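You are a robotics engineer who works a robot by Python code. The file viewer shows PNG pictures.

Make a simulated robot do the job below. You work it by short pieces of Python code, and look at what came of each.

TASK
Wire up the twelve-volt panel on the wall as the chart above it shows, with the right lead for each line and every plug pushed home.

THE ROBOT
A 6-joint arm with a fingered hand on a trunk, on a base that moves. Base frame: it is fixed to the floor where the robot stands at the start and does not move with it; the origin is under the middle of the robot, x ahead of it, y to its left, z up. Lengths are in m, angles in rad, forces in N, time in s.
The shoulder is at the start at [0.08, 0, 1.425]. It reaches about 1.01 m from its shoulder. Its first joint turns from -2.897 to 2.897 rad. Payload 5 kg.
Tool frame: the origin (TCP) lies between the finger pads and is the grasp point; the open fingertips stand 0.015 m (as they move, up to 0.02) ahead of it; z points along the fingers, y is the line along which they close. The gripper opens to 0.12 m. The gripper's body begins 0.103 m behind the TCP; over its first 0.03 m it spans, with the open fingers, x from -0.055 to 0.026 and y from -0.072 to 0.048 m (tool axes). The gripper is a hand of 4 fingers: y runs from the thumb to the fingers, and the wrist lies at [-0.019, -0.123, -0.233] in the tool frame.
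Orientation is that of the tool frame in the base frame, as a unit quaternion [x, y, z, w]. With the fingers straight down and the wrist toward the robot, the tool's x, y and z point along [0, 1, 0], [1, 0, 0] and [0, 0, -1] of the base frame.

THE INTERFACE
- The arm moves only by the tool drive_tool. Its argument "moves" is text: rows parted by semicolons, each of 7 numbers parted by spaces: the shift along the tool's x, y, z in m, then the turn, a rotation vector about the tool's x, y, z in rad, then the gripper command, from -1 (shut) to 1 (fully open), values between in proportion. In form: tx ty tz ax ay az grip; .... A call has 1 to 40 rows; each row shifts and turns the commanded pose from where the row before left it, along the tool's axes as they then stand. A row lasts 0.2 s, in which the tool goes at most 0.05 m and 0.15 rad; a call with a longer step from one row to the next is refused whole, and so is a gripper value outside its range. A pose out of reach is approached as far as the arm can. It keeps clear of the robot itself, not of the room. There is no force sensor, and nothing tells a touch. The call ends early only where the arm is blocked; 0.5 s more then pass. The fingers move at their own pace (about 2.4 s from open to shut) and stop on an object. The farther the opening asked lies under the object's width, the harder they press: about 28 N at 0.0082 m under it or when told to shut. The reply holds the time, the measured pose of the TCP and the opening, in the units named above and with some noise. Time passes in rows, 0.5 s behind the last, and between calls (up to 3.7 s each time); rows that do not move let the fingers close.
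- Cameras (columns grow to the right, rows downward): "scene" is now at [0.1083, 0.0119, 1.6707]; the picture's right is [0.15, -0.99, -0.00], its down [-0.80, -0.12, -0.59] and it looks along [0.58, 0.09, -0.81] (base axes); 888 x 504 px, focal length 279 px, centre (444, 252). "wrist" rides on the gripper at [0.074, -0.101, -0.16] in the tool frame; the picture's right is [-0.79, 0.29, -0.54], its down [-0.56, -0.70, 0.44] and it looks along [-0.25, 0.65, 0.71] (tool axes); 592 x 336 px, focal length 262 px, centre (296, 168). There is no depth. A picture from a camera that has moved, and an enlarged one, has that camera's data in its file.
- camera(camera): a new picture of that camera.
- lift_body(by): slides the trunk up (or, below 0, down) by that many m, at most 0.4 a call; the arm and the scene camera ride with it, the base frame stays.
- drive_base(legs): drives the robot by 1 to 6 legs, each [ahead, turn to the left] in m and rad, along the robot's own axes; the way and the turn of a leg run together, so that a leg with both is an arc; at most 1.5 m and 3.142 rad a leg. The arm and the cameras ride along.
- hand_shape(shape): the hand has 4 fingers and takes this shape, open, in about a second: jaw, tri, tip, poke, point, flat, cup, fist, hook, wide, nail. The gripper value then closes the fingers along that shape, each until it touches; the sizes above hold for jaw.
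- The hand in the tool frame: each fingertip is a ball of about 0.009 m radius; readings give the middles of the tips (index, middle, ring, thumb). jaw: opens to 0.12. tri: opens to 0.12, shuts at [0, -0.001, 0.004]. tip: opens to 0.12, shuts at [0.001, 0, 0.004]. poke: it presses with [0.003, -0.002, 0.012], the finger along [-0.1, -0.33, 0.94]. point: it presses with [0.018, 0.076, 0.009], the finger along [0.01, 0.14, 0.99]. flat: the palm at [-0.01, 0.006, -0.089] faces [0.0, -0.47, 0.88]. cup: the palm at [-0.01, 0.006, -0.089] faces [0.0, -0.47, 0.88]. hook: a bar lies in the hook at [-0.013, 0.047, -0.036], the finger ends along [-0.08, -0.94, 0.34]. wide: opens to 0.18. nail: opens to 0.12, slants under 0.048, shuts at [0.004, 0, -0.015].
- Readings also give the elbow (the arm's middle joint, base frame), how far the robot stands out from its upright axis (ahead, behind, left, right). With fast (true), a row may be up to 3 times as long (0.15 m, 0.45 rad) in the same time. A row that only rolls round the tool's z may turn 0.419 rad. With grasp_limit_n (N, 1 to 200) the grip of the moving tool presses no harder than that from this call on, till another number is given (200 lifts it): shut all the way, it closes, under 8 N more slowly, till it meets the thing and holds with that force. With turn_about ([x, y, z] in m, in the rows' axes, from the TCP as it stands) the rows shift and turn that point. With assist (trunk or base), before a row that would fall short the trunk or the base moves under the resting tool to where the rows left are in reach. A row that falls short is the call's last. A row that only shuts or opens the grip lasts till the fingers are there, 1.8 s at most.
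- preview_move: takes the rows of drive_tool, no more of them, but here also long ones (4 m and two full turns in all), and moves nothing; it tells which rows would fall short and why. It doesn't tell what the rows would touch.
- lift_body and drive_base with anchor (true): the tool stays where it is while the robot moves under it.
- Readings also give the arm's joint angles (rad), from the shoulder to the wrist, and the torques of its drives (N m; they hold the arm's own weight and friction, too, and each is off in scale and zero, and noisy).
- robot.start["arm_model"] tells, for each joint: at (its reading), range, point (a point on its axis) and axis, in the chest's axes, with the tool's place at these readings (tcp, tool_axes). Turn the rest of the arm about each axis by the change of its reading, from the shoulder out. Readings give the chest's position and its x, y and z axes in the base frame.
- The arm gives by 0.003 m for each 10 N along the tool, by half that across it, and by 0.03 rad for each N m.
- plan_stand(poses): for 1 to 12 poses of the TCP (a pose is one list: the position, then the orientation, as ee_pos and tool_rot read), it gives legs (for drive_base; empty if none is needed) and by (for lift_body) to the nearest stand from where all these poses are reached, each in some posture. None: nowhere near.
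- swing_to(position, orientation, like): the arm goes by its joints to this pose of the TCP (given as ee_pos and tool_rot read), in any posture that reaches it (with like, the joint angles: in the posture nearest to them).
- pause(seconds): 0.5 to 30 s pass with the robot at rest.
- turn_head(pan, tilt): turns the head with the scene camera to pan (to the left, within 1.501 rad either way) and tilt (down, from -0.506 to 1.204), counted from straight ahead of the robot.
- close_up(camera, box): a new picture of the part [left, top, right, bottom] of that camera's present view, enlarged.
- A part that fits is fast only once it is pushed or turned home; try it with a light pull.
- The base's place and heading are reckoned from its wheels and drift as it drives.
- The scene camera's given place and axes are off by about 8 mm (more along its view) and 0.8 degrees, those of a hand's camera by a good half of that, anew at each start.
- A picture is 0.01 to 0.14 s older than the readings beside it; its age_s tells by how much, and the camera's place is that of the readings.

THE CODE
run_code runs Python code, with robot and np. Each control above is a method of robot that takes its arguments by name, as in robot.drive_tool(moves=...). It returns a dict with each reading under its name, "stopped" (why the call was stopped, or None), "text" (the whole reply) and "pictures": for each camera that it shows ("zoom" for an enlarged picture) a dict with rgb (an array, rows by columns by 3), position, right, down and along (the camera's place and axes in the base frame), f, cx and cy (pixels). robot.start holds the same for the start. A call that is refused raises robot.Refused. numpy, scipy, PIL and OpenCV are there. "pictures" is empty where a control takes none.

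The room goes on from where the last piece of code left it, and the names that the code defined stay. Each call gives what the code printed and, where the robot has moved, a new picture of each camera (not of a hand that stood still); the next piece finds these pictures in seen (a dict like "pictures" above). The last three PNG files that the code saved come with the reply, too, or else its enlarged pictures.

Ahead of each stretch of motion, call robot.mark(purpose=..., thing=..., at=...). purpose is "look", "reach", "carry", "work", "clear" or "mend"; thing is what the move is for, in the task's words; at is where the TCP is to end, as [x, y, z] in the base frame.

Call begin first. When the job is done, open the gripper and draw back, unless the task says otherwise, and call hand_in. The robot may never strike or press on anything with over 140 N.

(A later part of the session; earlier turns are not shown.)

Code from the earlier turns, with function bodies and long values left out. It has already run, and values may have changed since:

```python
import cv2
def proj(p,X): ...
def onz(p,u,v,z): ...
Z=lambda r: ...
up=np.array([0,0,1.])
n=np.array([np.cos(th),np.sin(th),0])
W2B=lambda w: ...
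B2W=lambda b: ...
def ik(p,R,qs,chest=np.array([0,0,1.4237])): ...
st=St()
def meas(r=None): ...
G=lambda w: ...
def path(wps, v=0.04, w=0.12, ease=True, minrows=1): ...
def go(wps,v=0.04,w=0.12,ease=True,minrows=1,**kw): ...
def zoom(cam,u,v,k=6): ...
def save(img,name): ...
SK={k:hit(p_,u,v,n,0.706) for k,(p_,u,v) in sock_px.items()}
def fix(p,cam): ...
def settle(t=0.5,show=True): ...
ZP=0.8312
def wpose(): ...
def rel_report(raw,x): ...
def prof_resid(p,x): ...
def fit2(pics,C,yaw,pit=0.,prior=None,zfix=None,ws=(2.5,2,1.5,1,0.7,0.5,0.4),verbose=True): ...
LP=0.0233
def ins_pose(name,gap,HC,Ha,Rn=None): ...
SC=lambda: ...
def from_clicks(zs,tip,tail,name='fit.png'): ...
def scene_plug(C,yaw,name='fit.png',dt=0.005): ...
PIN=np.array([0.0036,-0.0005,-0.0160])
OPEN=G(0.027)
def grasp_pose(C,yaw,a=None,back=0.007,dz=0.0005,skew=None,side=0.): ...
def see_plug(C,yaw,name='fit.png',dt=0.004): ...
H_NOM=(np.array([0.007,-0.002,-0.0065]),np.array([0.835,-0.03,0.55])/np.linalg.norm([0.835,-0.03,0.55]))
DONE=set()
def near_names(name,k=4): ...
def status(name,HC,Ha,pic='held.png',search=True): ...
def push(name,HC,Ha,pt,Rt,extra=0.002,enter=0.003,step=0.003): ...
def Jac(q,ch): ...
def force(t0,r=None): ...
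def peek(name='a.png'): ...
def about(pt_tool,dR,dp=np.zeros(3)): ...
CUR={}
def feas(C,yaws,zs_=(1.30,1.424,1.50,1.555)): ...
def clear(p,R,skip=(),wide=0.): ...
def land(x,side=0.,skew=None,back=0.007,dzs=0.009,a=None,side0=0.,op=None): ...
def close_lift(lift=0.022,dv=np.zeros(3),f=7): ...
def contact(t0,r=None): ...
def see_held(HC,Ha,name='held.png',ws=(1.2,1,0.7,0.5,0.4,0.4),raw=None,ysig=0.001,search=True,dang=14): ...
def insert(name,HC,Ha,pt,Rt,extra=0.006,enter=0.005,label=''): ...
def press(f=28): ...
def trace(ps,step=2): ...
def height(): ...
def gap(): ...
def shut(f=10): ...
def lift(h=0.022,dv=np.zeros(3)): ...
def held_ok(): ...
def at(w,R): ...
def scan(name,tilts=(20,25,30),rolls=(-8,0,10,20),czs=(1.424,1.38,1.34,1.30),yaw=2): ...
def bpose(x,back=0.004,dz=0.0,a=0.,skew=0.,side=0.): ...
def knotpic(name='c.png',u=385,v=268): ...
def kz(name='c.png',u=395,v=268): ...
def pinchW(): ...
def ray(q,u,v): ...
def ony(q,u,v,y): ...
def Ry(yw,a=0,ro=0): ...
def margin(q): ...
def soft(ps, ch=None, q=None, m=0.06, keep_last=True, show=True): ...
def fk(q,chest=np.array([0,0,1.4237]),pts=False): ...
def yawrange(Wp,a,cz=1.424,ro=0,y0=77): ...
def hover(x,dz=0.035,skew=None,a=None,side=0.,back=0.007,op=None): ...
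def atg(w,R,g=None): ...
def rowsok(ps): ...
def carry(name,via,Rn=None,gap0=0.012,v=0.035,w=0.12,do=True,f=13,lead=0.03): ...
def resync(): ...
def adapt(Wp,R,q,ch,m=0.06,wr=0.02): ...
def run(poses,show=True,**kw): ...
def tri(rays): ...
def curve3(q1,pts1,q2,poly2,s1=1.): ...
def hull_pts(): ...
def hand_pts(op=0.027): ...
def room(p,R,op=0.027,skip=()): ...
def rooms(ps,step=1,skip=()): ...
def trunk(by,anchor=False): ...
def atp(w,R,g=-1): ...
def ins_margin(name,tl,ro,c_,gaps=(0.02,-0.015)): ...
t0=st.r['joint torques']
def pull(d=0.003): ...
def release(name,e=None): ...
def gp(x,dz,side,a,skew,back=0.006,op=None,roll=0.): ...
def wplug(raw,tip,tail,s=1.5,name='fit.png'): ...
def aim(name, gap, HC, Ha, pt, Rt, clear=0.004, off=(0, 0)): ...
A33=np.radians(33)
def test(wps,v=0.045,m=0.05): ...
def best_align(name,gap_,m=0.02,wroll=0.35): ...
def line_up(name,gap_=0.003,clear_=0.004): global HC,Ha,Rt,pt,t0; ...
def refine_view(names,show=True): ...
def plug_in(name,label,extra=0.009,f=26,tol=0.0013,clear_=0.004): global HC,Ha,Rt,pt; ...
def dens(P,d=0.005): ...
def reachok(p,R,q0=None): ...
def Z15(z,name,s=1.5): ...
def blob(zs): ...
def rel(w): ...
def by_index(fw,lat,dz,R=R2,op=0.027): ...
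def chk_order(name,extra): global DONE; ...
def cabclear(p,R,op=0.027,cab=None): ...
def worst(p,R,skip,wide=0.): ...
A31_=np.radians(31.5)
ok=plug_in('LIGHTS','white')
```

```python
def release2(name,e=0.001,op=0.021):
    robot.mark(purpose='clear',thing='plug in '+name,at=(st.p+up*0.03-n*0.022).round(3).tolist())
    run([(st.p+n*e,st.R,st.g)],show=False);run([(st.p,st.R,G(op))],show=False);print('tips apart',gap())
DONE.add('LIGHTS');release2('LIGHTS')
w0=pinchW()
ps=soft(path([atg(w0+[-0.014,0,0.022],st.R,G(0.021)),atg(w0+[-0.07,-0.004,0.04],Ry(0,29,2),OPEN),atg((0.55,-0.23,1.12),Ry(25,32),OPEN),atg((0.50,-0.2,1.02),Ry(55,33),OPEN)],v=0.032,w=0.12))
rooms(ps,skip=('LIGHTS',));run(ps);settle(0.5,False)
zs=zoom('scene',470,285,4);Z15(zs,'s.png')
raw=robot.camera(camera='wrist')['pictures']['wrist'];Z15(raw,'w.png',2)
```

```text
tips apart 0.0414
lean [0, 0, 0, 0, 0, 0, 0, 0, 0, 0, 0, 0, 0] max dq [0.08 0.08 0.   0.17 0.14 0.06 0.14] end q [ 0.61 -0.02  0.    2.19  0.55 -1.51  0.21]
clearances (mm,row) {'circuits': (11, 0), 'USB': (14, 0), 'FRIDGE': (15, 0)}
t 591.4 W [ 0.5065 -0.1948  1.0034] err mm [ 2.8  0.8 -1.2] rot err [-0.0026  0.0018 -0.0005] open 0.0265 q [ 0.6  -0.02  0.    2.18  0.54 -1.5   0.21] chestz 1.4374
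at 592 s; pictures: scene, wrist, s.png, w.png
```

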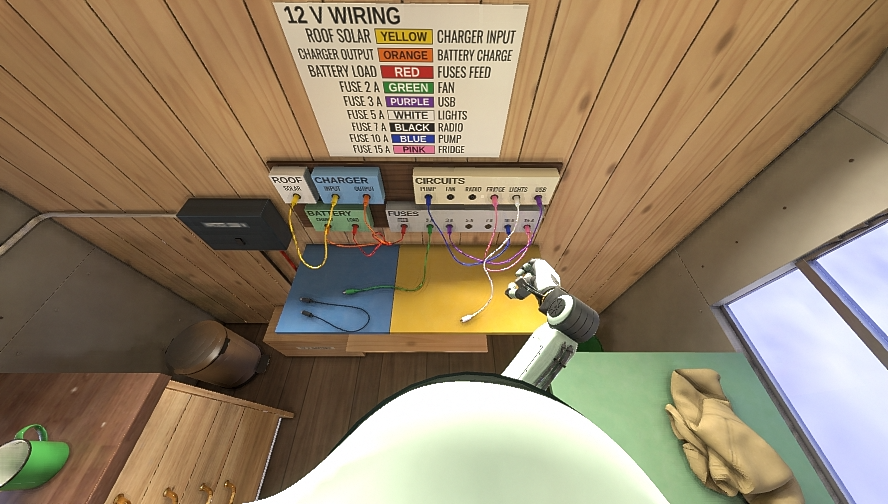

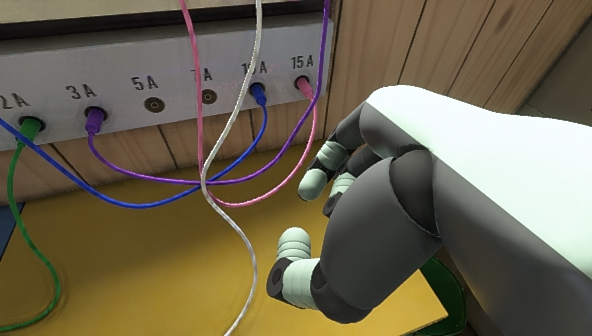

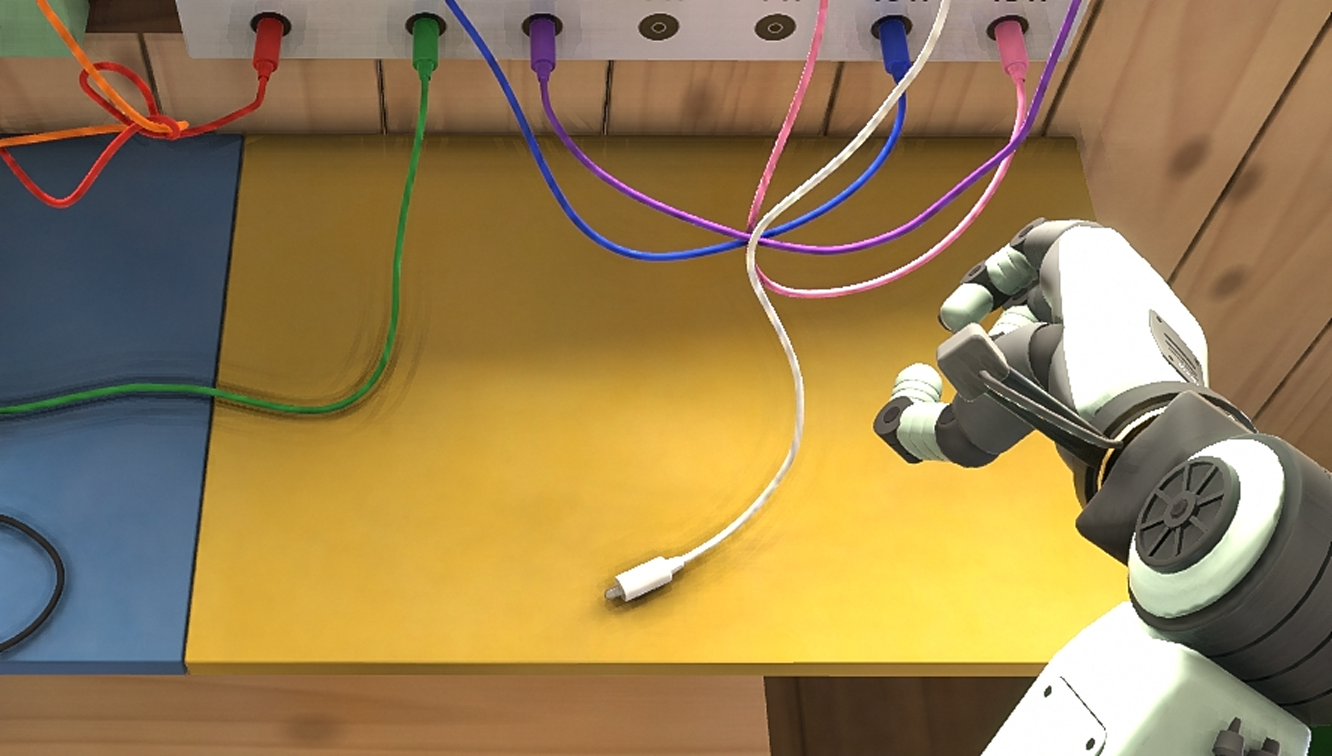

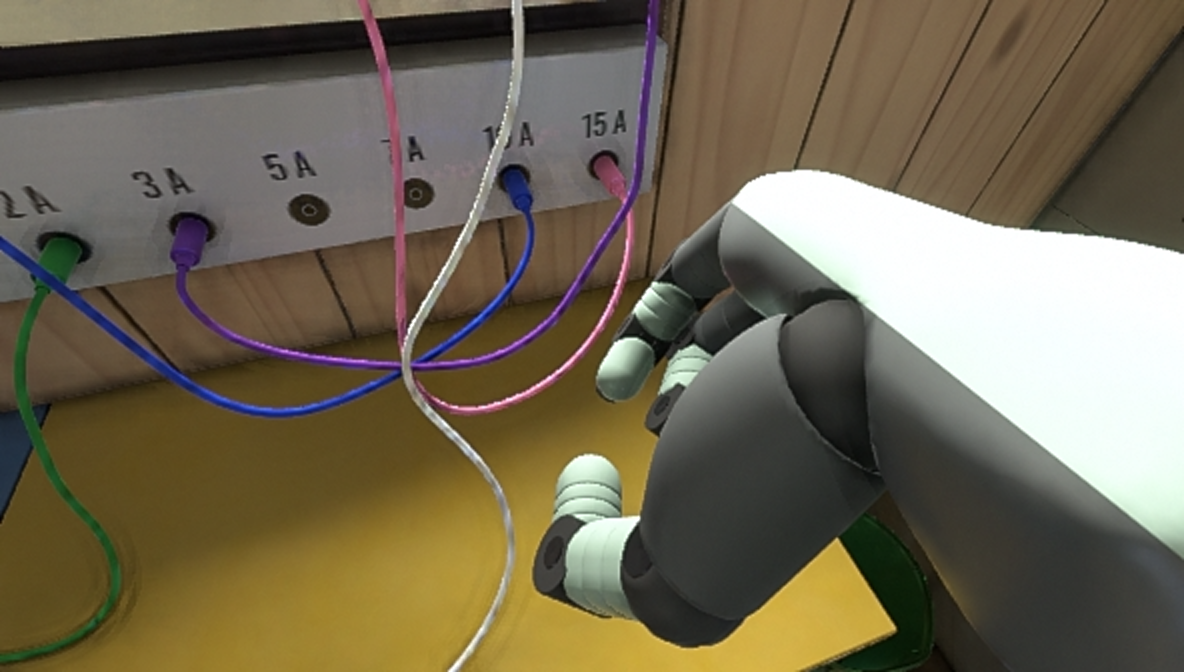

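```python
xw2=from_clicks(zs,(604/1.5,596/1.5),(684/1.5,560/1.5),'fit.png');CUR['white2']=xw2
qs=fix(zs,'scene');qw=fix(raw,'wrist')
Wc=curve3(qs,[(940,15),(905,85),(850,150),(790,200),(757,235),(752,265),(775,325),(797,380),(797,435),(775,485),(740,522)],qw,np.array([(517,-60),(517,0),(516,80),(500,160),(465,240),(425,310),(406,355),(412,390),(450,430),(490,480),(510,535),(505,585),(480,635),(450,670),(420,700)])/2,1.5);print(Wc)
Bc=curve3(qs,[(455,5),(500,75),(545,175),(590,233),(655,258),(720,250),(800,220),(870,175),(902,115)],qw,np.array([(-80,180),(0,240),(70,295),(150,360),(220,400),(280,413),(340,402),(420,362),(485,315),(522,265),(528,215)])/2,1.5);print(Bc)
Pc=curve3(qs,[(548,100),(580,155),(650,203),(740,235),(820,250),(900,230),(970,185),(1030,120),(1070,15)],qw,np.array([(182,270),(185,300),(220,335),(300,357),(400,367),(470,361),(530,338),(590,270),(630,200),(645,100),(655,0),(660,-60)])/2,1.5);print(Pc)
Kc=curve3(qs,[(822,10),(800,95),(768,170),(751,222)],qw,np.array([(350,-40),(363,0),(385,70),(396,150),(400,250),(402,340),(408,375)])/2,1.5);print(Kc)
```

```text
W [ 0.4709 -0.0747  0.8281] yaw 115.5 pit 0.0 n [(63, 17)] med 0.22 sd [0.2 0.3 0. ] [0.8 0.1] dr 0.13
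[[ 0.644 -0.204  1.087  0.   ]
 [ 0.624 -0.191  1.06   0.   ]
 [ 0.608 -0.167  1.029  0.   ]
 [ 0.6   -0.142  0.998  0.   ]
 [ 0.596 -0.128  0.973  0.   ]
 [ 0.589 -0.127  0.956  0.   ]
 [ 0.576 -0.143  0.917  0.   ]
 [ 0.552 -0.154  0.901  0.   ]
 [ 0.535 -0.157  0.872  0.   ]
 [ 0.516 -0.147  0.848  0.   ]
 [ 0.505 -0.13   0.824  0.   ]]
[[ 4.638  0.186 -3.376  0.   ]
 [ 1.887 -0.017 -0.442  0.055]
 [ 1.014 -0.072  0.49   0.086]
 [ 0.784 -0.093  0.739  0.083]
 [ 0.684 -0.113  0.852  0.06 ]
 [ 0.641 -0.129  0.911  0.03 ]
 [ 0.607 -0.151  0.97   0.   ]
 [ 0.626 -0.188  0.984  0.   ]
 [ 0.654 -0.205  0.998  0.   ]]
[[ 0.675 -0.022  0.984  0.   ]
 [ 0.64  -0.038  0.981  0.   ]
 [ 0.621 -0.075  0.966  0.   ]
 [ 0.603 -0.121  0.962  0.   ]
 [ 0.587 -0.159  0.973  0.   ]
 [ 0.592 -0.198  0.984  0.   ]
 [ 0.599 -0.228  1.013  0.   ]
 [ 0.598 -0.244  1.066  0.   ]
 [ 0.658 -0.273  1.072  0.   ]]
[[ 0.652 -0.15   1.082  0.   ]
 [ 0.632 -0.143  1.042  0.   ]
 [ 0.62  -0.133  0.997  0.   ]
 [ 0.607 -0.126  0.969  0.   ]]
at 592 s; pictures: fit.png
```

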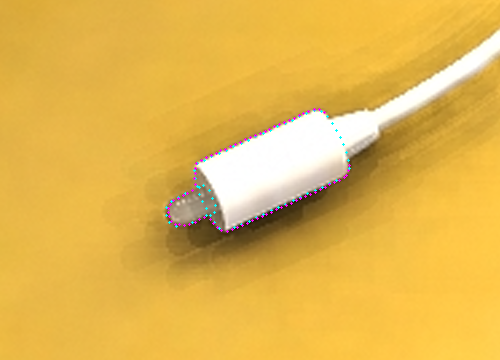

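```python
CAB={'white':dens(np.r_[[[0.686,-0.212,1.116]],Wc[:9,:3],[[0.516,-0.147,0.845],[0.503,-0.13,0.828],[0.49,-0.11,0.826]]]),
'blue':dens([(0.686,0.044,1.116),(0.64,0.035,1.085),(0.612,0.0,1.025),(0.595,-0.04,0.975),(0.592,-0.08,0.955),(0.60,-0.12,0.957),(0.607,-0.151,0.967),(0.626,-0.188,0.98),(0.686,-0.211,0.986)]),
'purple':dens(np.r_[[[0.686,-0.02,0.986]],Pc[1:7,:3],[[0.62,-0.26,1.07],[0.686,-0.275,1.116]]]),
'pink':dens(np.r_[[[0.686,-0.148,1.116]],Kc[:,:3],[[0.60,-0.14,0.92],[0.605,-0.175,0.90],[0.62,-0.235,0.915],[0.645,-0.272,0.955],[0.686,-0.275,0.985]]])}
qn=np.array(st.r['joint angles']);c_=np.array(st.r['chest position'])
for sk in (-18,-12,-6,0,6,12):
    for tl in (30,33):
        p,R,g=gp(xw2,0.003,0,np.radians(tl),np.radians(sk),back=0.005);q_,e=ik(p,R,qn,c_);print(sk,tl,cabclear(p,R),q_.round(2),round(e,4))
```

```text
-18 30 {'white': (-2, -7), 'blue': (86, 67), 'purple': (101, 87), 'pink': (81, 66)} [ 0.48 -0.05  0.    1.68  0.79 -1.44 -0.61] 0.0
-18 33 {'white': (-3, -9), 'blue': (86, 67), 'purple': (101, 86), 'pink': (80, 67)} [ 0.49 -0.04  0.    1.64  0.83 -1.47 -0.61] 0.0
-12 30 {'white': (-1, -8), 'blue': (84, 68), 'purple': (101, 83), 'pink': (83, 59)} [ 0.47 -0.01  0.    1.63  0.8  -1.51 -0.69] 0.0
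-12 33 {'white': (-4, -10), 'blue': (85, 66), 'purple': (101, 84), 'pink': (82, 61)} [ 0.49  0.01  0.    1.59  0.84 -1.54 -0.68] 0.0
-6 30 {'white': (-1, -7), 'blue': (84, 69), 'purple': (103, 79), 'pink': (86, 53)} [ 0.47  0.04  0.    1.58  0.81 -1.58 -0.76] 0.0
-6 33 {'white': (-3, -10), 'blue': (84, 68), 'purple': (102, 79), 'pink': (84, 56)} [ 0.48  0.06  0.    1.53  0.84 -1.6  -0.75] 0.0
0 30 {'white': (2, -7), 'blue': (84, 69), 'purple': (104, 73), 'pink': (89, 46)} [ 0.46  0.08  0.    1.52  0.81 -1.64 -0.83] 0.0
0 33 {'white': (0, -10), 'blue': (84, 69), 'purple': (104, 73), 'pink': (87, 49)} [ 0.47  0.1   0.    1.47  0.83 -1.66 -0.82] 0.0
6 30 {'white': (2, -6), 'blue': (84, 68), 'purple': (106, 66), 'pink': (93, 37)} [ 0.44  0.13  0.    1.47  0.8  -1.7  -0.9 ] 0.0
6 33 {'white': (0, -11), 'blue': (84, 68), 'purple': (105, 67), 'pink': (91, 40)} [ 0.45  0.15  0.    1.42  0.83 -1.72 -0.89] 0.0
12 30 {'white': (3, -6), 'blue': (86, 65), 'purple': (95, 60), 'pink': (98, 29)} [ 0.42  0.17  0.    1.41  0.79 -1.75 -0.97] 0.0
12 33 {'white': (1, -11), 'blue': (85, 65), 'purple': (91, 61), 'pink': (96, 30)} [ 0.43  0.19  0.    1.36  0.81 -1.77 -0.96] 0.0
at 592 s; pictures: none, as the robot has not moved
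```

```python
SKw=np.radians(4);A325=np.radians(32.5)
hp=gp(xw2,0.022,0,A325,SKw,back=0.004);wh=B2W(hp[0]+hp[1]@PIN)
ps=soft(path([atg((0.47,-0.11,0.945),Ry(95,33)),atg(wh+[-0.006,0.008,0.028],hp[1]),hp],v=0.03,w=0.13))
cl=[cabclear(p,R) for p,R,g in ps];print([c['white'] for c in cl])
robot.mark(purpose='reach',thing='second plug of the white lead',at=gp(xw2,0,0,A325,SKw)[0].round(3).tolist())
run(ps);settle(0.5,False)
xw,raw2=see_plug(xw2[:3],xw2[3],'fit.png',dt=0.006);rel_report(raw2,xw)
```

```text
lean [0, 0, 0, 0, 0, 0, 0, 0, 0, 0, 0, 0] max dq [0.04 0.04 0.   0.11 0.06 0.04 0.11] end q [ 0.45  0.12  0.    1.51  0.83 -1.74 -0.82]
[(83, 60), (77, 57), (70, 58), (66, 60), (62, 63), (58, 58), (50, 48), (45, 28), (48, 17), (47, 14), (29, 5), (18, -3)]
t 594.7 W [ 0.4736 -0.073   0.8348] err mm [3.3 0.2 0.2] rot err [0.0004 0.0001 0.0031] open 0.0265 q [ 0.44  0.13  0.    1.5   0.83 -1.73 -0.82] chestz 1.4374
W [ 0.4696 -0.0767  0.8281] yaw 115.0 pit -0.0 n [(66, 21)] med 0.18 sd [0.1 0.1 0. ] [0.4 0.1] dr -0.00
tip 0 fwd/left/up mm [  0.8 -28.8  20.9]
tip 3 fwd/left/up mm [-4.1 18.6 20.5]
at 595 s; pictures: scene, wrist, fit.png
```

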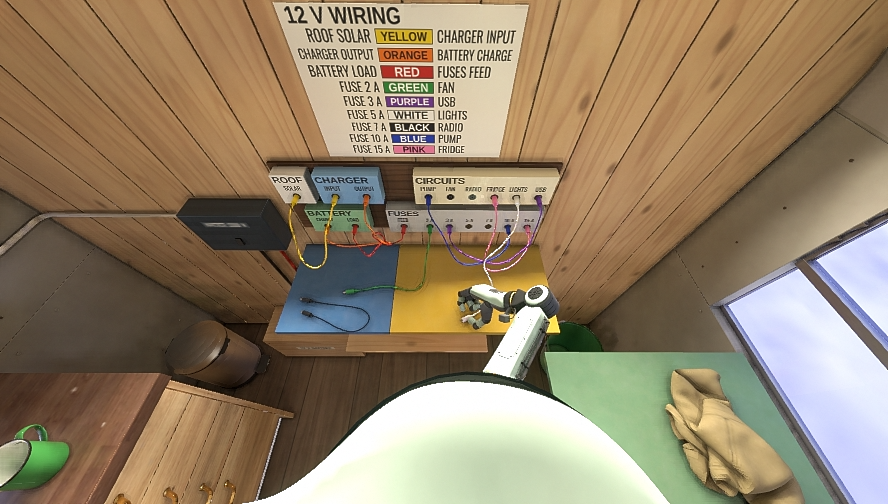

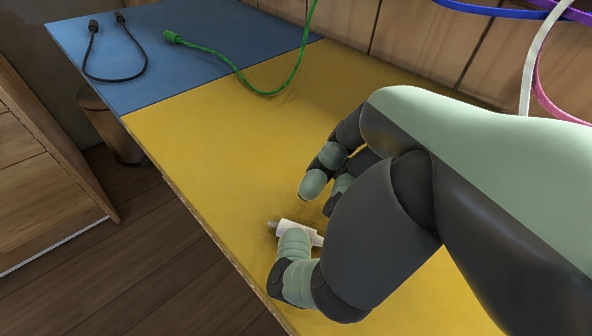

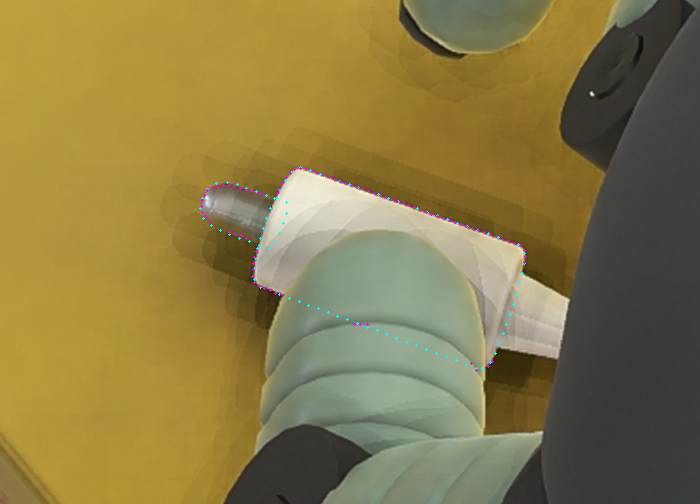

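```python
pw,Rw=wpose();off=st.p+st.R@PIN-(pw+Rw@PIN);off[2]=0;print(B2W(off))
def gpo(x,dz,side,a,sk,back=0.005,k=0.8):
    p,R,g=gp(x,dz,side,a,sk,back=back);return (p+off*k,R,g)
go([gpo(xw,0.011,0,A325,SKw),gpo(xw,0,0,A325,SKw)],v=0.007,ease=False)
h=height()
xw3,raw2=see_plug(xw[:3],xw[3],'fit.png',dt=0.006);rel_report(raw2,xw3)
```

```text
[-0.0022 -0.0023  0.    ]
t 596.3 W [ 0.471  -0.0764  0.8152] err mm [3.3 1.5 2.6] rot err [ 0.0002 -0.0054 -0.0007] open 0.0267 q [ 0.46  0.13  0.    1.44  0.83 -1.69 -0.87] chestz 1.4379
pinch height over plug axis 2.7 [-2.38, 13.0, -1.77, 9.54, 0.4, 0.08, -0.33]
W [ 0.4695 -0.077   0.8281] yaw 113.7 pit 0.0 n [(95, 23)] med 0.17 sd [0.1 0.1 0. ] [0.3 0.1] dr 0.13
tip 0 fwd/left/up mm [ -1.6 -23.7   2.2]
tip 3 fwd/left/up mm [-8.  21.6  3.4]
at 596 s; pictures: scene, wrist, fit.png
```

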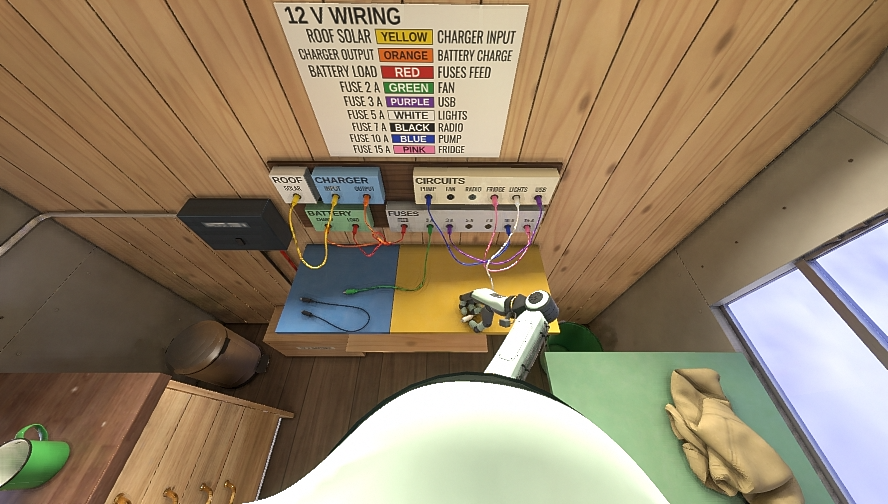

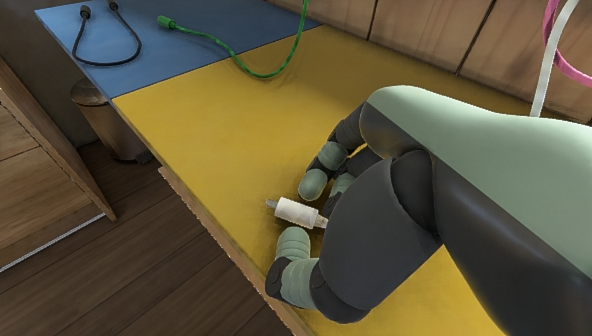

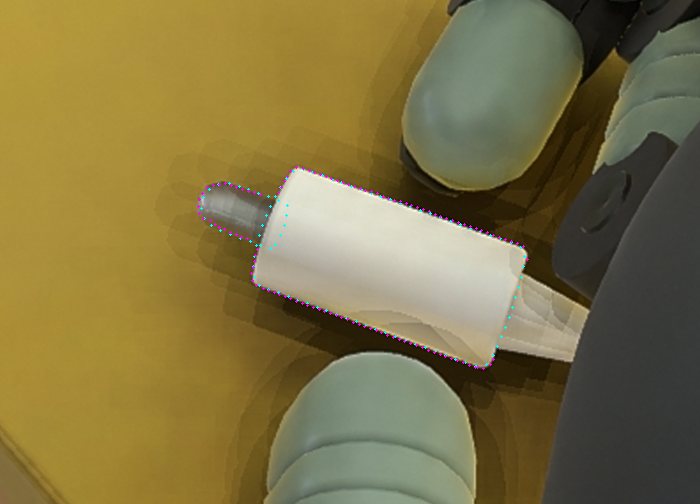

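```python
ok=shut(10);print(ok)
if gap()>0.029: run([(st.p+up*0.0005*j,st.R,-1.0) for j in(1,2,3)],show=False);print(gap())
HC,Ha=see_held(*H_NOM,'held.png');print('line z at pinch x %.1f'%((HC[2]-(HC[0]-0.0036)*Ha[2]/Ha[0])*1000))
CUR.pop('white2',None);CABw=CAB.pop('white')
w0=pinchW()
via=[atg(w0+[0,0,0.022],Ry(116,32)),atg((0.485,-0.07,0.91),Ry(80,32)),atg((0.515,-0.07,0.99),Ry(30,32)),atg((0.58,-0.075,1.012),Ry(2,31,2)),atg((0.64,-0.082,1.002),Ry(0,31,4))]
ps=carry('5A',via,Rn=Ry(0,31,4),gap0=0.014,lead=0.012,v=0.024,do=False)
rooms(ps)
for i,(p,R,g) in enumerate(ps): print(i,B2W(p+R@PIN).round(3),{k:v for k,v in cabclear(p,R,0.008).items() if min(v)<25})
for ro in (0,4,8):
    p,R=ins_pose('5A',-0.01,HC,Ha,Ry(0,31,ro));print(room(p,R,0.008),cabclear(p,R,0.008))
```

```text
shut 0.7 s, tips apart 33.0
tips apart 27.4
True
W [ 0.4667 -0.0792  0.8283] yaw 121.6 pit 2.2 n [(52, 21)] med 0.32 sd [0.2 0.4 0.7] [0.9 1.3] dr -0.07
HC [  6.1  -4.2 -12.4] tilt 30.2 skew -2.5 pin [26.2 -5.2 -0.7] ym -4.0 s -4.1 cam clear 15
line z at pinch x -13.8
lean [0, 0, 0, 0, 0, 0, 0, 0, 0, 0, 0, 0, 0, 0, 0, 0, 0, 0, 0, 0, 0, 0, 0, 0, 0, 0] max dq [0.08 0.08 0.   0.09 0.15 0.09 0.18] end q [-0.23  0.3   0.    1.71 -0.64 -1.59  1.74]
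clearances (mm,row) {'3A': (11, 25)}
0 [ 0.47  -0.083  0.839] {}
1 [ 0.47  -0.083  0.854] {}
2 [ 0.471 -0.082  0.867] {}
3 [ 0.473 -0.079  0.878] {}
4 [ 0.476 -0.076  0.887] {}
5 [ 0.48  -0.073  0.895] {}
6 [ 0.483 -0.071  0.904] {}
7 [ 0.486 -0.07   0.914] {}
8 [ 0.489 -0.07   0.924] {}
9 [ 0.492 -0.07   0.935] {}
10 [ 0.494 -0.07   0.946] {}
11 [ 0.498 -0.07   0.957] {}
12 [ 0.501 -0.07   0.968] {}
13 [ 0.505 -0.07   0.977] {}
14 [ 0.511 -0.07   0.985] {}
15 [ 0.517 -0.07   0.992] {}
16 [ 0.528 -0.071  0.999] {}
17 [ 0.542 -0.072  1.005] {}
18 [ 0.558 -0.073  1.01 ] {}
19 [ 0.576 -0.075  1.012] {}
20 [ 0.595 -0.077  1.011] {'blue': (18, 46)}
21 [ 0.617 -0.079  1.007] {'blue': (12, 40), 'pink': (16, 24)}
22 [ 0.639 -0.082  1.002] {'blue': (23, 31), 'purple': (18, 52), 'pink': (-2, 9)}
23 [ 0.658 -0.086  0.992] {'blue': (26, 20), 'purple': (11, 36), 'pink': (-9, 0)}
24 [ 0.674 -0.087  0.988] {'blue': (30, 12), 'purple': (11, 28), 'pink': (6, -2)}
25 [ 0.683 -0.087  0.988] {'blue': (36, 9), 'purple': (12, 24), 'pink': (14, -2)}
{'fuses': 7, 'circuits': 11, 'PUMP': 21, '3A': 6} {'blue': (27, 5), 'purple': (15, 29), 'pink': (33, -1)}
{'fuses': 7, 'circuits': 11, '3A': 9} {'blue': (39, 8), 'purple': (17, 32), 'pink': (34, -3)}
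{'fuses': 7, 'circuits': 11, '3A': 11} {'blue': (52, 12), 'purple': (19, 31), 'pink': (34, -6)}
at 598 s; pictures: scene, wrist, held.png
```

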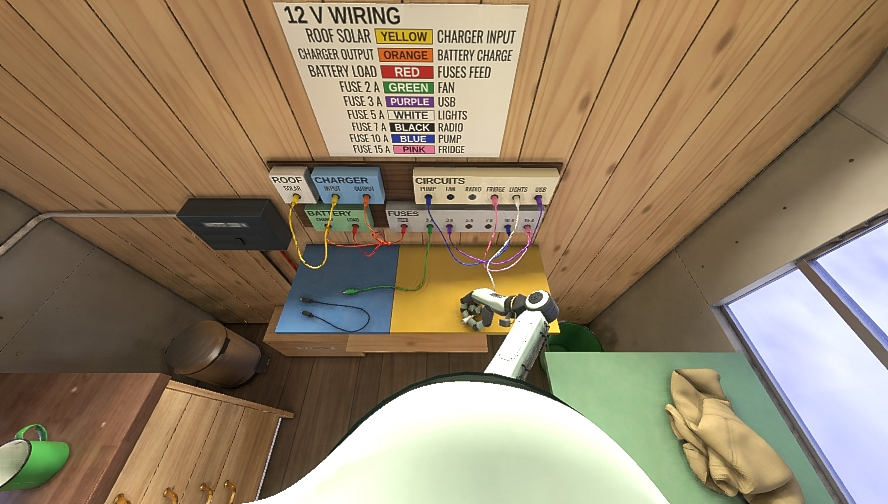

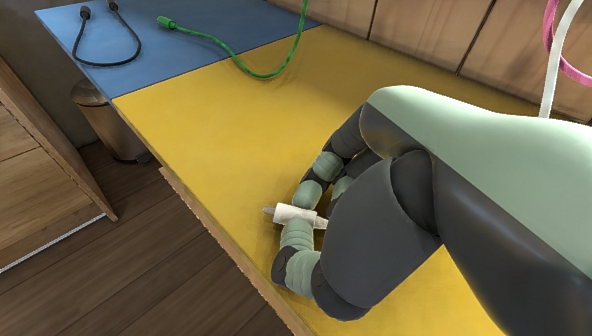

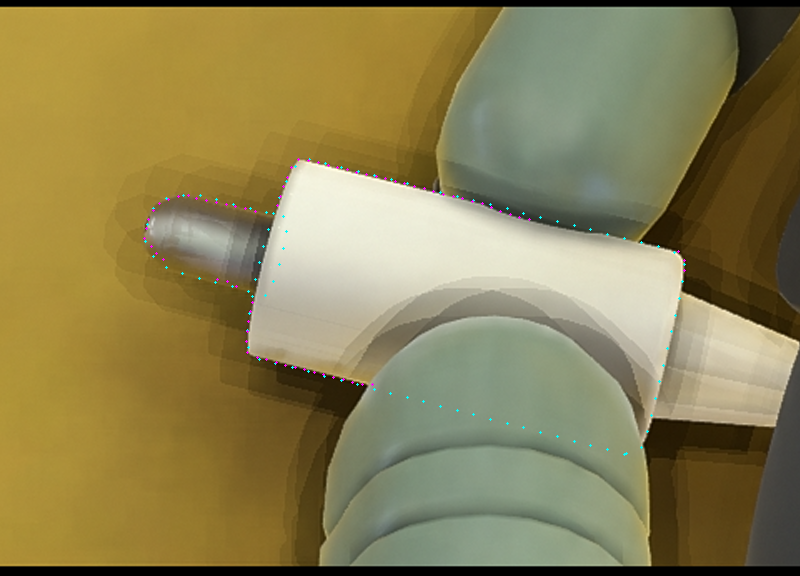

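```python
via=[atg(w0+[0,0,0.022],Ry(116,32)),atg((0.485,-0.07,0.91),Ry(80,33)),atg((0.515,-0.062,0.99),Ry(30,33)),atg((0.58,-0.066,1.012),Ry(2,32,2)),atg((0.64,-0.076,1.002),Ry(0,31,4))]
ps=carry('5A',via,Rn=Ry(0,31,4),gap0=0.014,lead=0.012,v=0.024,do=False);rooms(ps)
robot.mark(purpose='carry',thing='second plug of the white lead to 5 A',at=ps[-1][0].round(3).tolist())
run(ps,grasp_limit_n=14);settle(0.5,False);print(gap())
HC,Ha,pt,Rt=status('5A',HC,Ha)
zs=zoom('scene',470,250,3.5);Z15(zs,'s.png')
```

```text
lean [0, 0, 0, 0, 0, 0, 0, 0, 0, 0, 0, 0, 1, 0, 0, 0, 0, 0, 0, 0, 0, 0, 0, 0, 0, 0] max dq [0.09 0.08 0.   0.09 0.16 0.09 0.19] end q [-0.23  0.3   0.    1.71 -0.64 -1.59  1.74]
clearances (mm,row) {'3A': (11, 25)}
t 603.9 W [ 0.6937 -0.0842  0.974 ] err mm [6.2 2.7 1.9] rot err [ 0.0044 -0.0017  0.0037] open 0.0049 q [-0.24  0.31  0.    1.7  -0.64 -1.59  1.74] chestz 1.4387
0.026500000000000003
sockets [('5A', np.float64(1.4)), ('7A', np.float64(0.7))] shift [-0.9 -0.4 -1.1] vs cmd [3.4 1.9 0. ]
W [ 0.6914 -0.0813  0.9854] yaw 3.8 pit 2.7 n [(45, 26)] med 0.23 sd [0.2 0.4 0.7] [0.7 1.3] dr -0.13
HC [  5.4  -4.1 -10.7] tilt 27.9 skew -6.4 pin [25.8 -6.7  0.1] ym -3.6 s -4.4 cam clear 2
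PIN vs 5A fwd/left/up mm [-10.5   3.5  -0.7] yaw 3.7 pitch 2.6
at 604 s; pictures: scene, wrist, held.png, s.png
```

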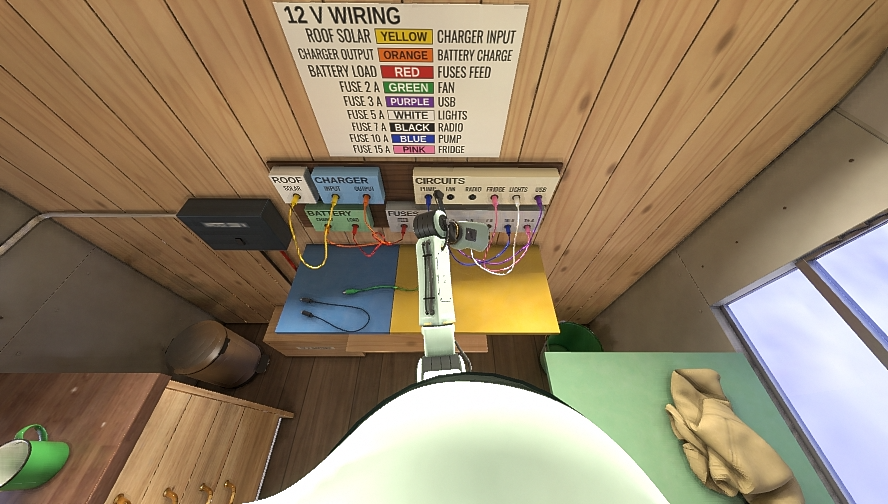

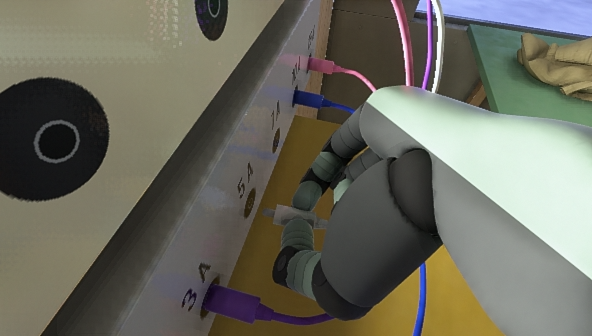

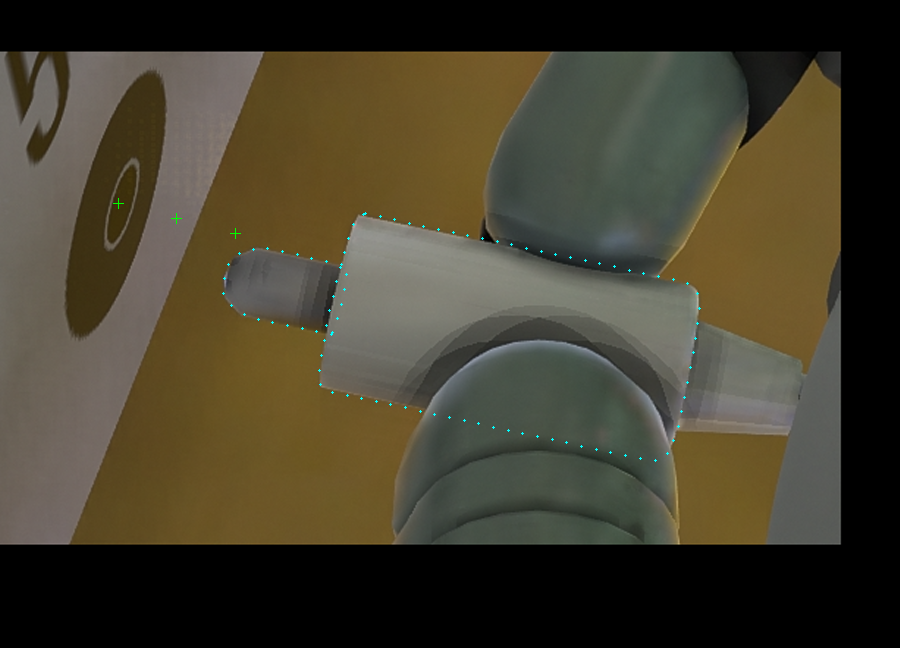

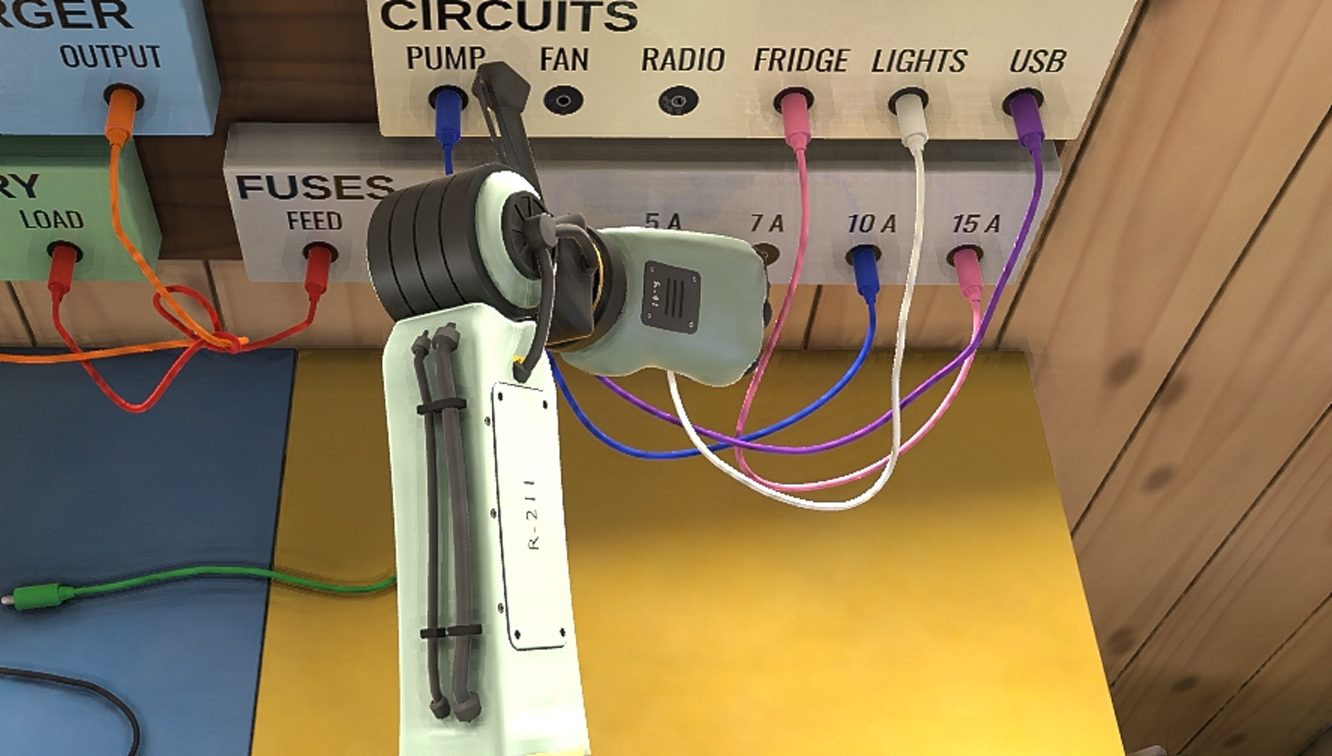

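```python
resync()
def plug_in(name,label,extra=0.009,f=26,tol=0.0013,clear_=0.004):
    global HC,Ha,pt,Rt
    e_=line_up(name,clear_=clear_)
    if (e_>tol or st.mis>6.5) and st.mis<12: e_=line_up(name,clear_=clear_)
    if e_>0.0018 or st.mis>7.5: print('NOT lined up',e_,st.mis);return False
    st.e0=B2W(meas()[0]-st.p)[0];print('free offset %.1f'%(st.e0*1000))
    k0=wpose()
    F=insert(name,HC,Ha,pt,Rt,extra=extra,label=label)
    k1=wpose();H2,a2=see_held(HC,Ha,None,search=False)
    dR=k1[1]@k0[1].T;p2=pt+k1[0]-k0[0];R2=dR@Rt;e=B2W(p2+R2@(H2+a2*LP)-SK[name])*1000;ang=np.degrees(np.arccos(R2@a2@n));print('pin now',e.round(1),'angle %.1f'%ang)
    if e[0]<1.5 or ang>8.5 or F[0]>7: print('NOT entered');return False
    press(f);return True
def pull2(d=0.0024):
    e=B2W(meas()[0]-st.p)[0];print(st.r['fingertips'][0],st.r['fingertips'][3])
    go([(st.p+n*(e-st.e0-d),st.R,-1)],v=0.004,ease=False,show=False);print('pull',force(t0),(B2W(meas()[0]-st.p)*1000).round(1),st.r['fingertips'][0],st.r['fingertips'][3]);peek('b.png')
ok=plug_in('5A','white');print(ok)
```

```text
resync [ 0.692  -0.0846  0.9732] [ 0.6935 -0.0841  0.974 ]
left over misalignment 2.5 deg
sockets [('5A', np.float64(0.6)), ('7A', np.float64(-0.9)), ('FAN', np.float64(0.1))] shift [-1.2 -0.2 -0.8] vs cmd [-1.5 -1.3 -1.6]
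W [ 0.6987 -0.0851  0.9854] yaw 0.8 pit 1.6 n [(47, 26)] med 0.20 sd [0.2 0.3 0.7] [0.7 1.3] dr -0.12
HC [  5.3  -4.  -10.5] tilt 28.5 skew -6.1 pin [25.6 -6.5  0.5] ym -3.6 s -4.4 cam clear 4
PIN vs 5A fwd/left/up mm [-3.5 -1.2 -1. ] yaw 0.8 pitch 1.6
left over misalignment 1.8 deg
sockets [('5A', np.float64(1.2)), ('7A', np.float64(-1.1)), ('FAN', np.float64(0.2))] shift [ 0.9 -0.6 -0.6] vs cmd [-2.  -0.4 -1.7]
W [ 0.6965 -0.0826  0.986 ] yaw 0.8 pit 1.6 n [(47, 26)] med 0.19 sd [0.2 0.3 0.7] [0.7 1.3] dr -0.12
HC [  5.2  -4.  -10.4] tilt 28.5 skew -6.1 pin [25.6 -6.4  0.6] ym -3.6 s -4.4 cam clear 4
PIN vs 5A fwd/left/up mm [-3.4  0.9 -0.2] yaw 0.8 pitch 1.6
free offset -0.4
entered [3.9 1.2 1.1] [-2.2 -0.  -1.4]
W [ 0.7037 -0.085   0.9864] yaw 1.7 pit 0.8 n [(47, 18)] med 0.26 sd [0.2 0.4 0.8] [1.  1.8] dr -0.15
HC [  4.6  -4.  -11.2] tilt 29.5 skew -7.0 pin [24.7 -6.8  0.2] ym -3.6 s -3.6 cam clear 5
pin now [ 3.8 -1.2 -0.1] angle 1.8
pressed [17.2 -1.7 -0.5] [-8.  -0.6 -2. ] [0.0054, 0.0101, -0.0137] [0.0012, -0.015, -0.0171]
True
at 609 s; pictures: scene, wrist, held.png, b.png, a.png
```

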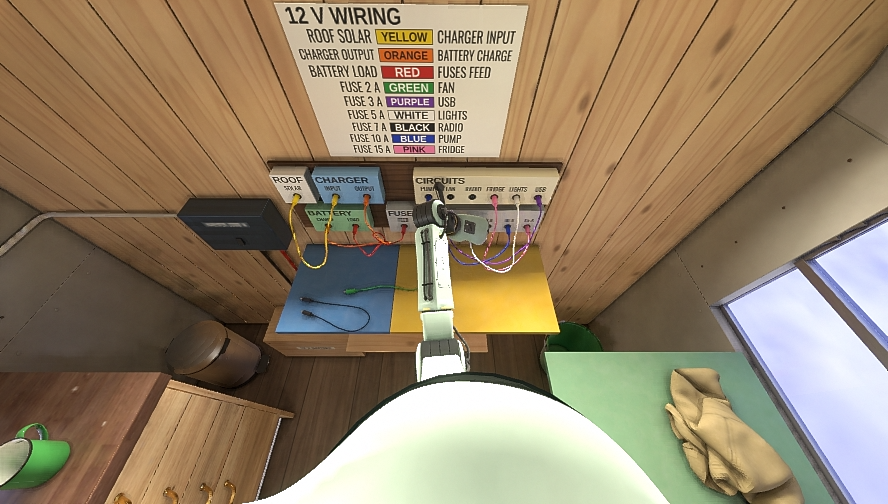

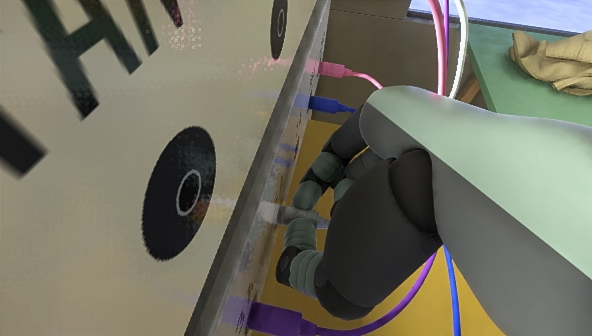

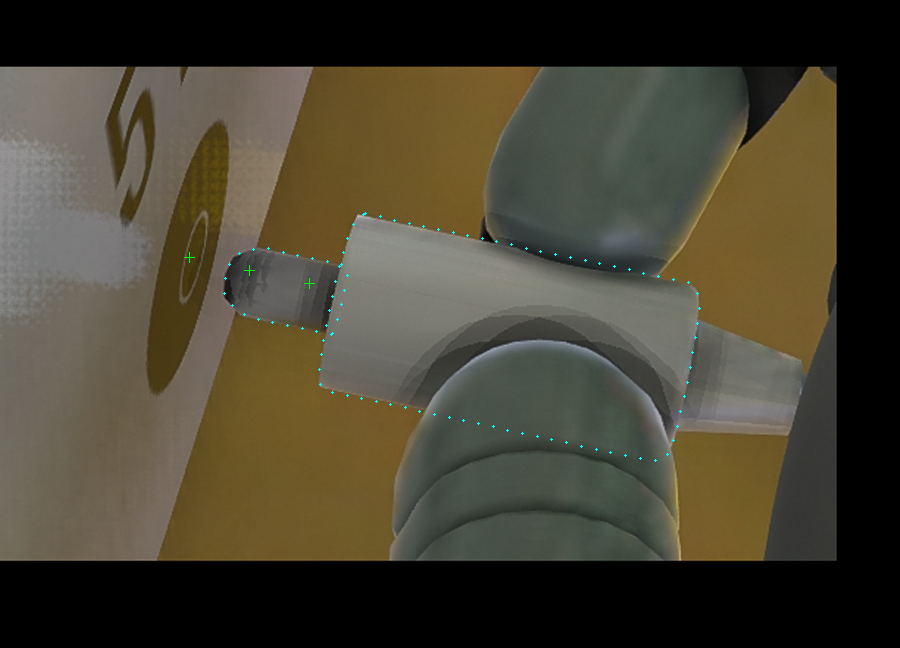

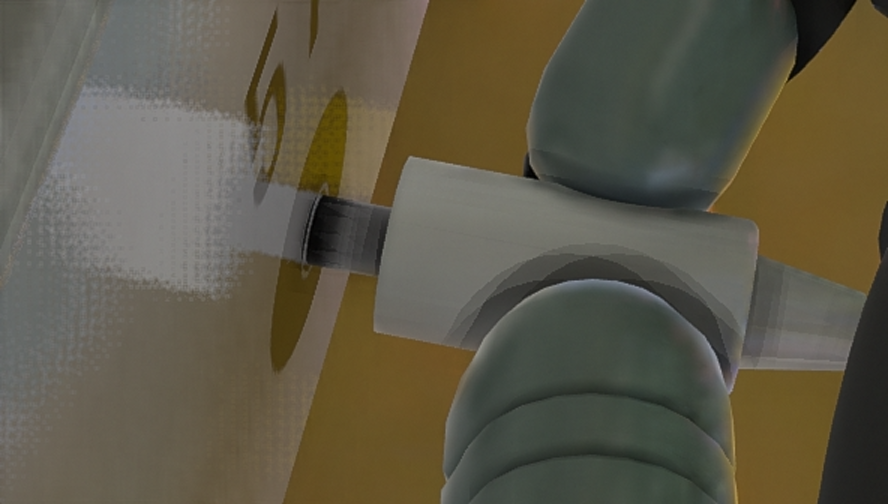

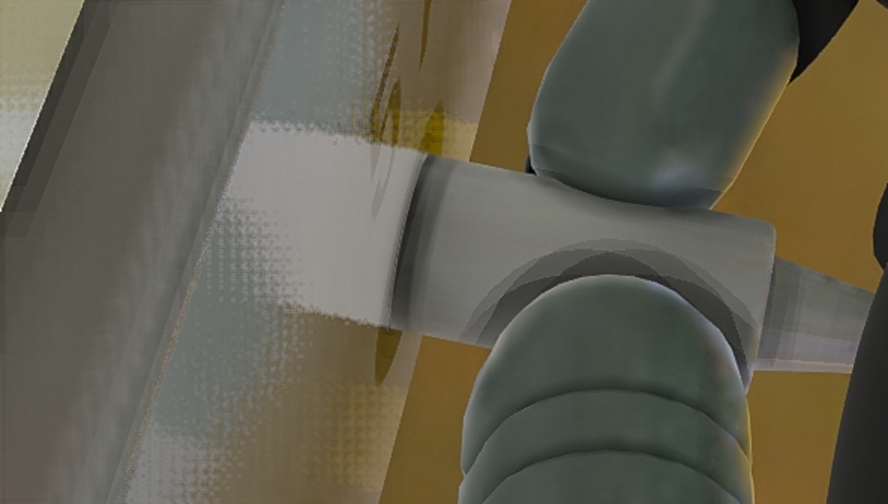

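```python
pull2(0.0026)
```

```text
[0.0054, 0.0101, -0.0137] [0.0012, -0.015, -0.0171]
pull [-1.4  0.9  0.8] [ 1.5 -0.4 -1.2] [0.0054, 0.0101, -0.0137] [0.0026, -0.0158, -0.0161]
at 610 s; pictures: scene, wrist, b.png
```

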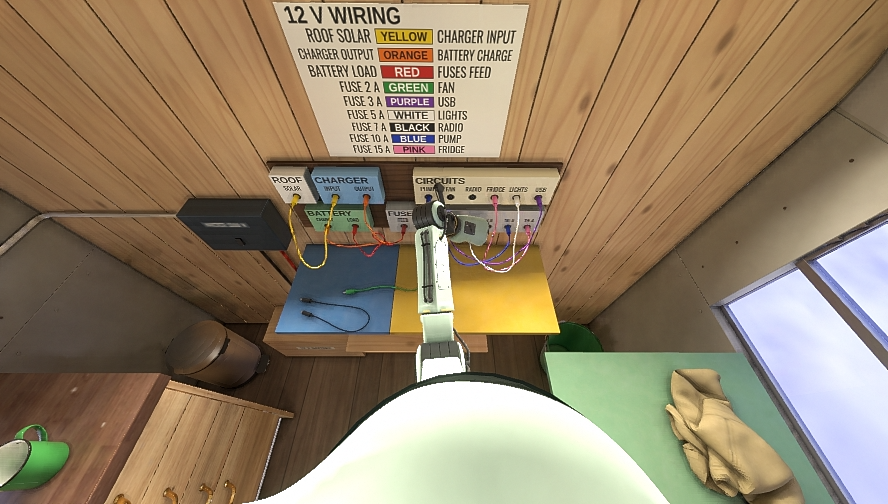

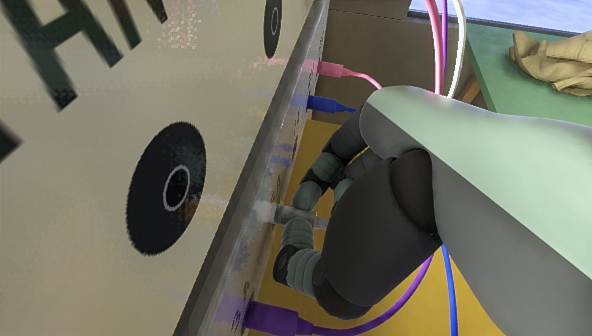

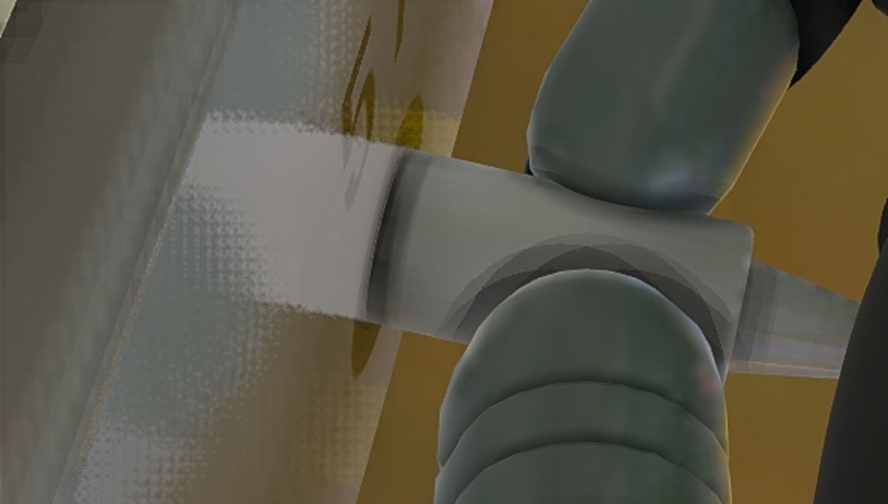

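```python
import inspect
names=[k for k,v in globals().items() if callable(v) and getattr(v,'__module__',None)=='__main__' or (callable(v) and type(v).__name__=='function')]
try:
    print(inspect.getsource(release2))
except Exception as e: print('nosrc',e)
print(type(st), [a for a in dir(st) if not a.startswith('_')])
w0=pinchW(); print('pinch',w0, 'gap',gap(), 'OPEN',OPEN)
print(A33,A325,A31_)
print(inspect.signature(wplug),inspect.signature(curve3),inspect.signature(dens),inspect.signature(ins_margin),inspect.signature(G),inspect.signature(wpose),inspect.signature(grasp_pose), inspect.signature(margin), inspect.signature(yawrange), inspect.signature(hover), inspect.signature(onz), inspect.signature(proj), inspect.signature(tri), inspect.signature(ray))
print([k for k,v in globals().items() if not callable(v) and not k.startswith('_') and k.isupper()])
```

```text
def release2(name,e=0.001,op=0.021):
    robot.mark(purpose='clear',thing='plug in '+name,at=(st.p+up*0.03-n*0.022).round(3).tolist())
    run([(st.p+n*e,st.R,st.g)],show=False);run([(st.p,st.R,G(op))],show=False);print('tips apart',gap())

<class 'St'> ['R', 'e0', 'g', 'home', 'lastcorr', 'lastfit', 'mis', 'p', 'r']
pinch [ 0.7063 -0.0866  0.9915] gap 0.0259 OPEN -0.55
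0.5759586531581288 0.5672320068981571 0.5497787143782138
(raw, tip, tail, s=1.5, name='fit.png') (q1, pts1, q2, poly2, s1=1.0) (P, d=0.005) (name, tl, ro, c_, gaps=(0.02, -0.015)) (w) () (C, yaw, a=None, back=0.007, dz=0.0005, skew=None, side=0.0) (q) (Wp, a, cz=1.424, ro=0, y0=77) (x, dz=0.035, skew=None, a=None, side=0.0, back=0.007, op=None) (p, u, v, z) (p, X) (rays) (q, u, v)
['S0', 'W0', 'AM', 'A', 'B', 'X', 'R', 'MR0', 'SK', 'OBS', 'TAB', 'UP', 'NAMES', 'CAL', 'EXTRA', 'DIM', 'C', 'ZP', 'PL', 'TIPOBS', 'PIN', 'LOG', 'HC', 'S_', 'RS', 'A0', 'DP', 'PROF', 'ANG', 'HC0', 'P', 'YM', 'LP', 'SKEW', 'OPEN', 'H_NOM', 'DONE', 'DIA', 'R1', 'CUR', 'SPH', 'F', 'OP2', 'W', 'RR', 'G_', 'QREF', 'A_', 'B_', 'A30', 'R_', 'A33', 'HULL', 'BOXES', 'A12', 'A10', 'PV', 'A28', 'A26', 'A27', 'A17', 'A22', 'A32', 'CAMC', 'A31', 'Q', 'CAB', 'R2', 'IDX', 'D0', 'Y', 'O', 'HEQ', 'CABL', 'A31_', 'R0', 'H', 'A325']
at 610 s; pictures: none, as the robot has not moved
```

```python
sc=robot.camera(camera='scene')['pictures']['scene']
q=fix(Z({'pictures':{'zoom':sc}}) if False else sc,'scene')
for k,x in CUR.items(): print(k,B2W(x[:3]).round(3),np.degrees(x[3]).round(0),np.round(proj(q,x[:3])))
u,v=proj(q,W2B(np.array([0.52,0.36,ZP])))
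zs=zoom('scene',u,v,4);Z15(zs,'a.png')
save(cv2.resize(sc['rgb'],None,fx=1.5,fy=1.5,interpolation=cv2.INTER_CUBIC),'b.png')
```

```text
green2 [0.583 0.385 0.828] 88.0 [331. 287.]
black1 [0.533 0.459 0.828] 101.0 [306. 300.]
black2 [0.493 0.451 0.828] 101.0 [305. 312.]
at 610 s; pictures: a.png, b.png
```

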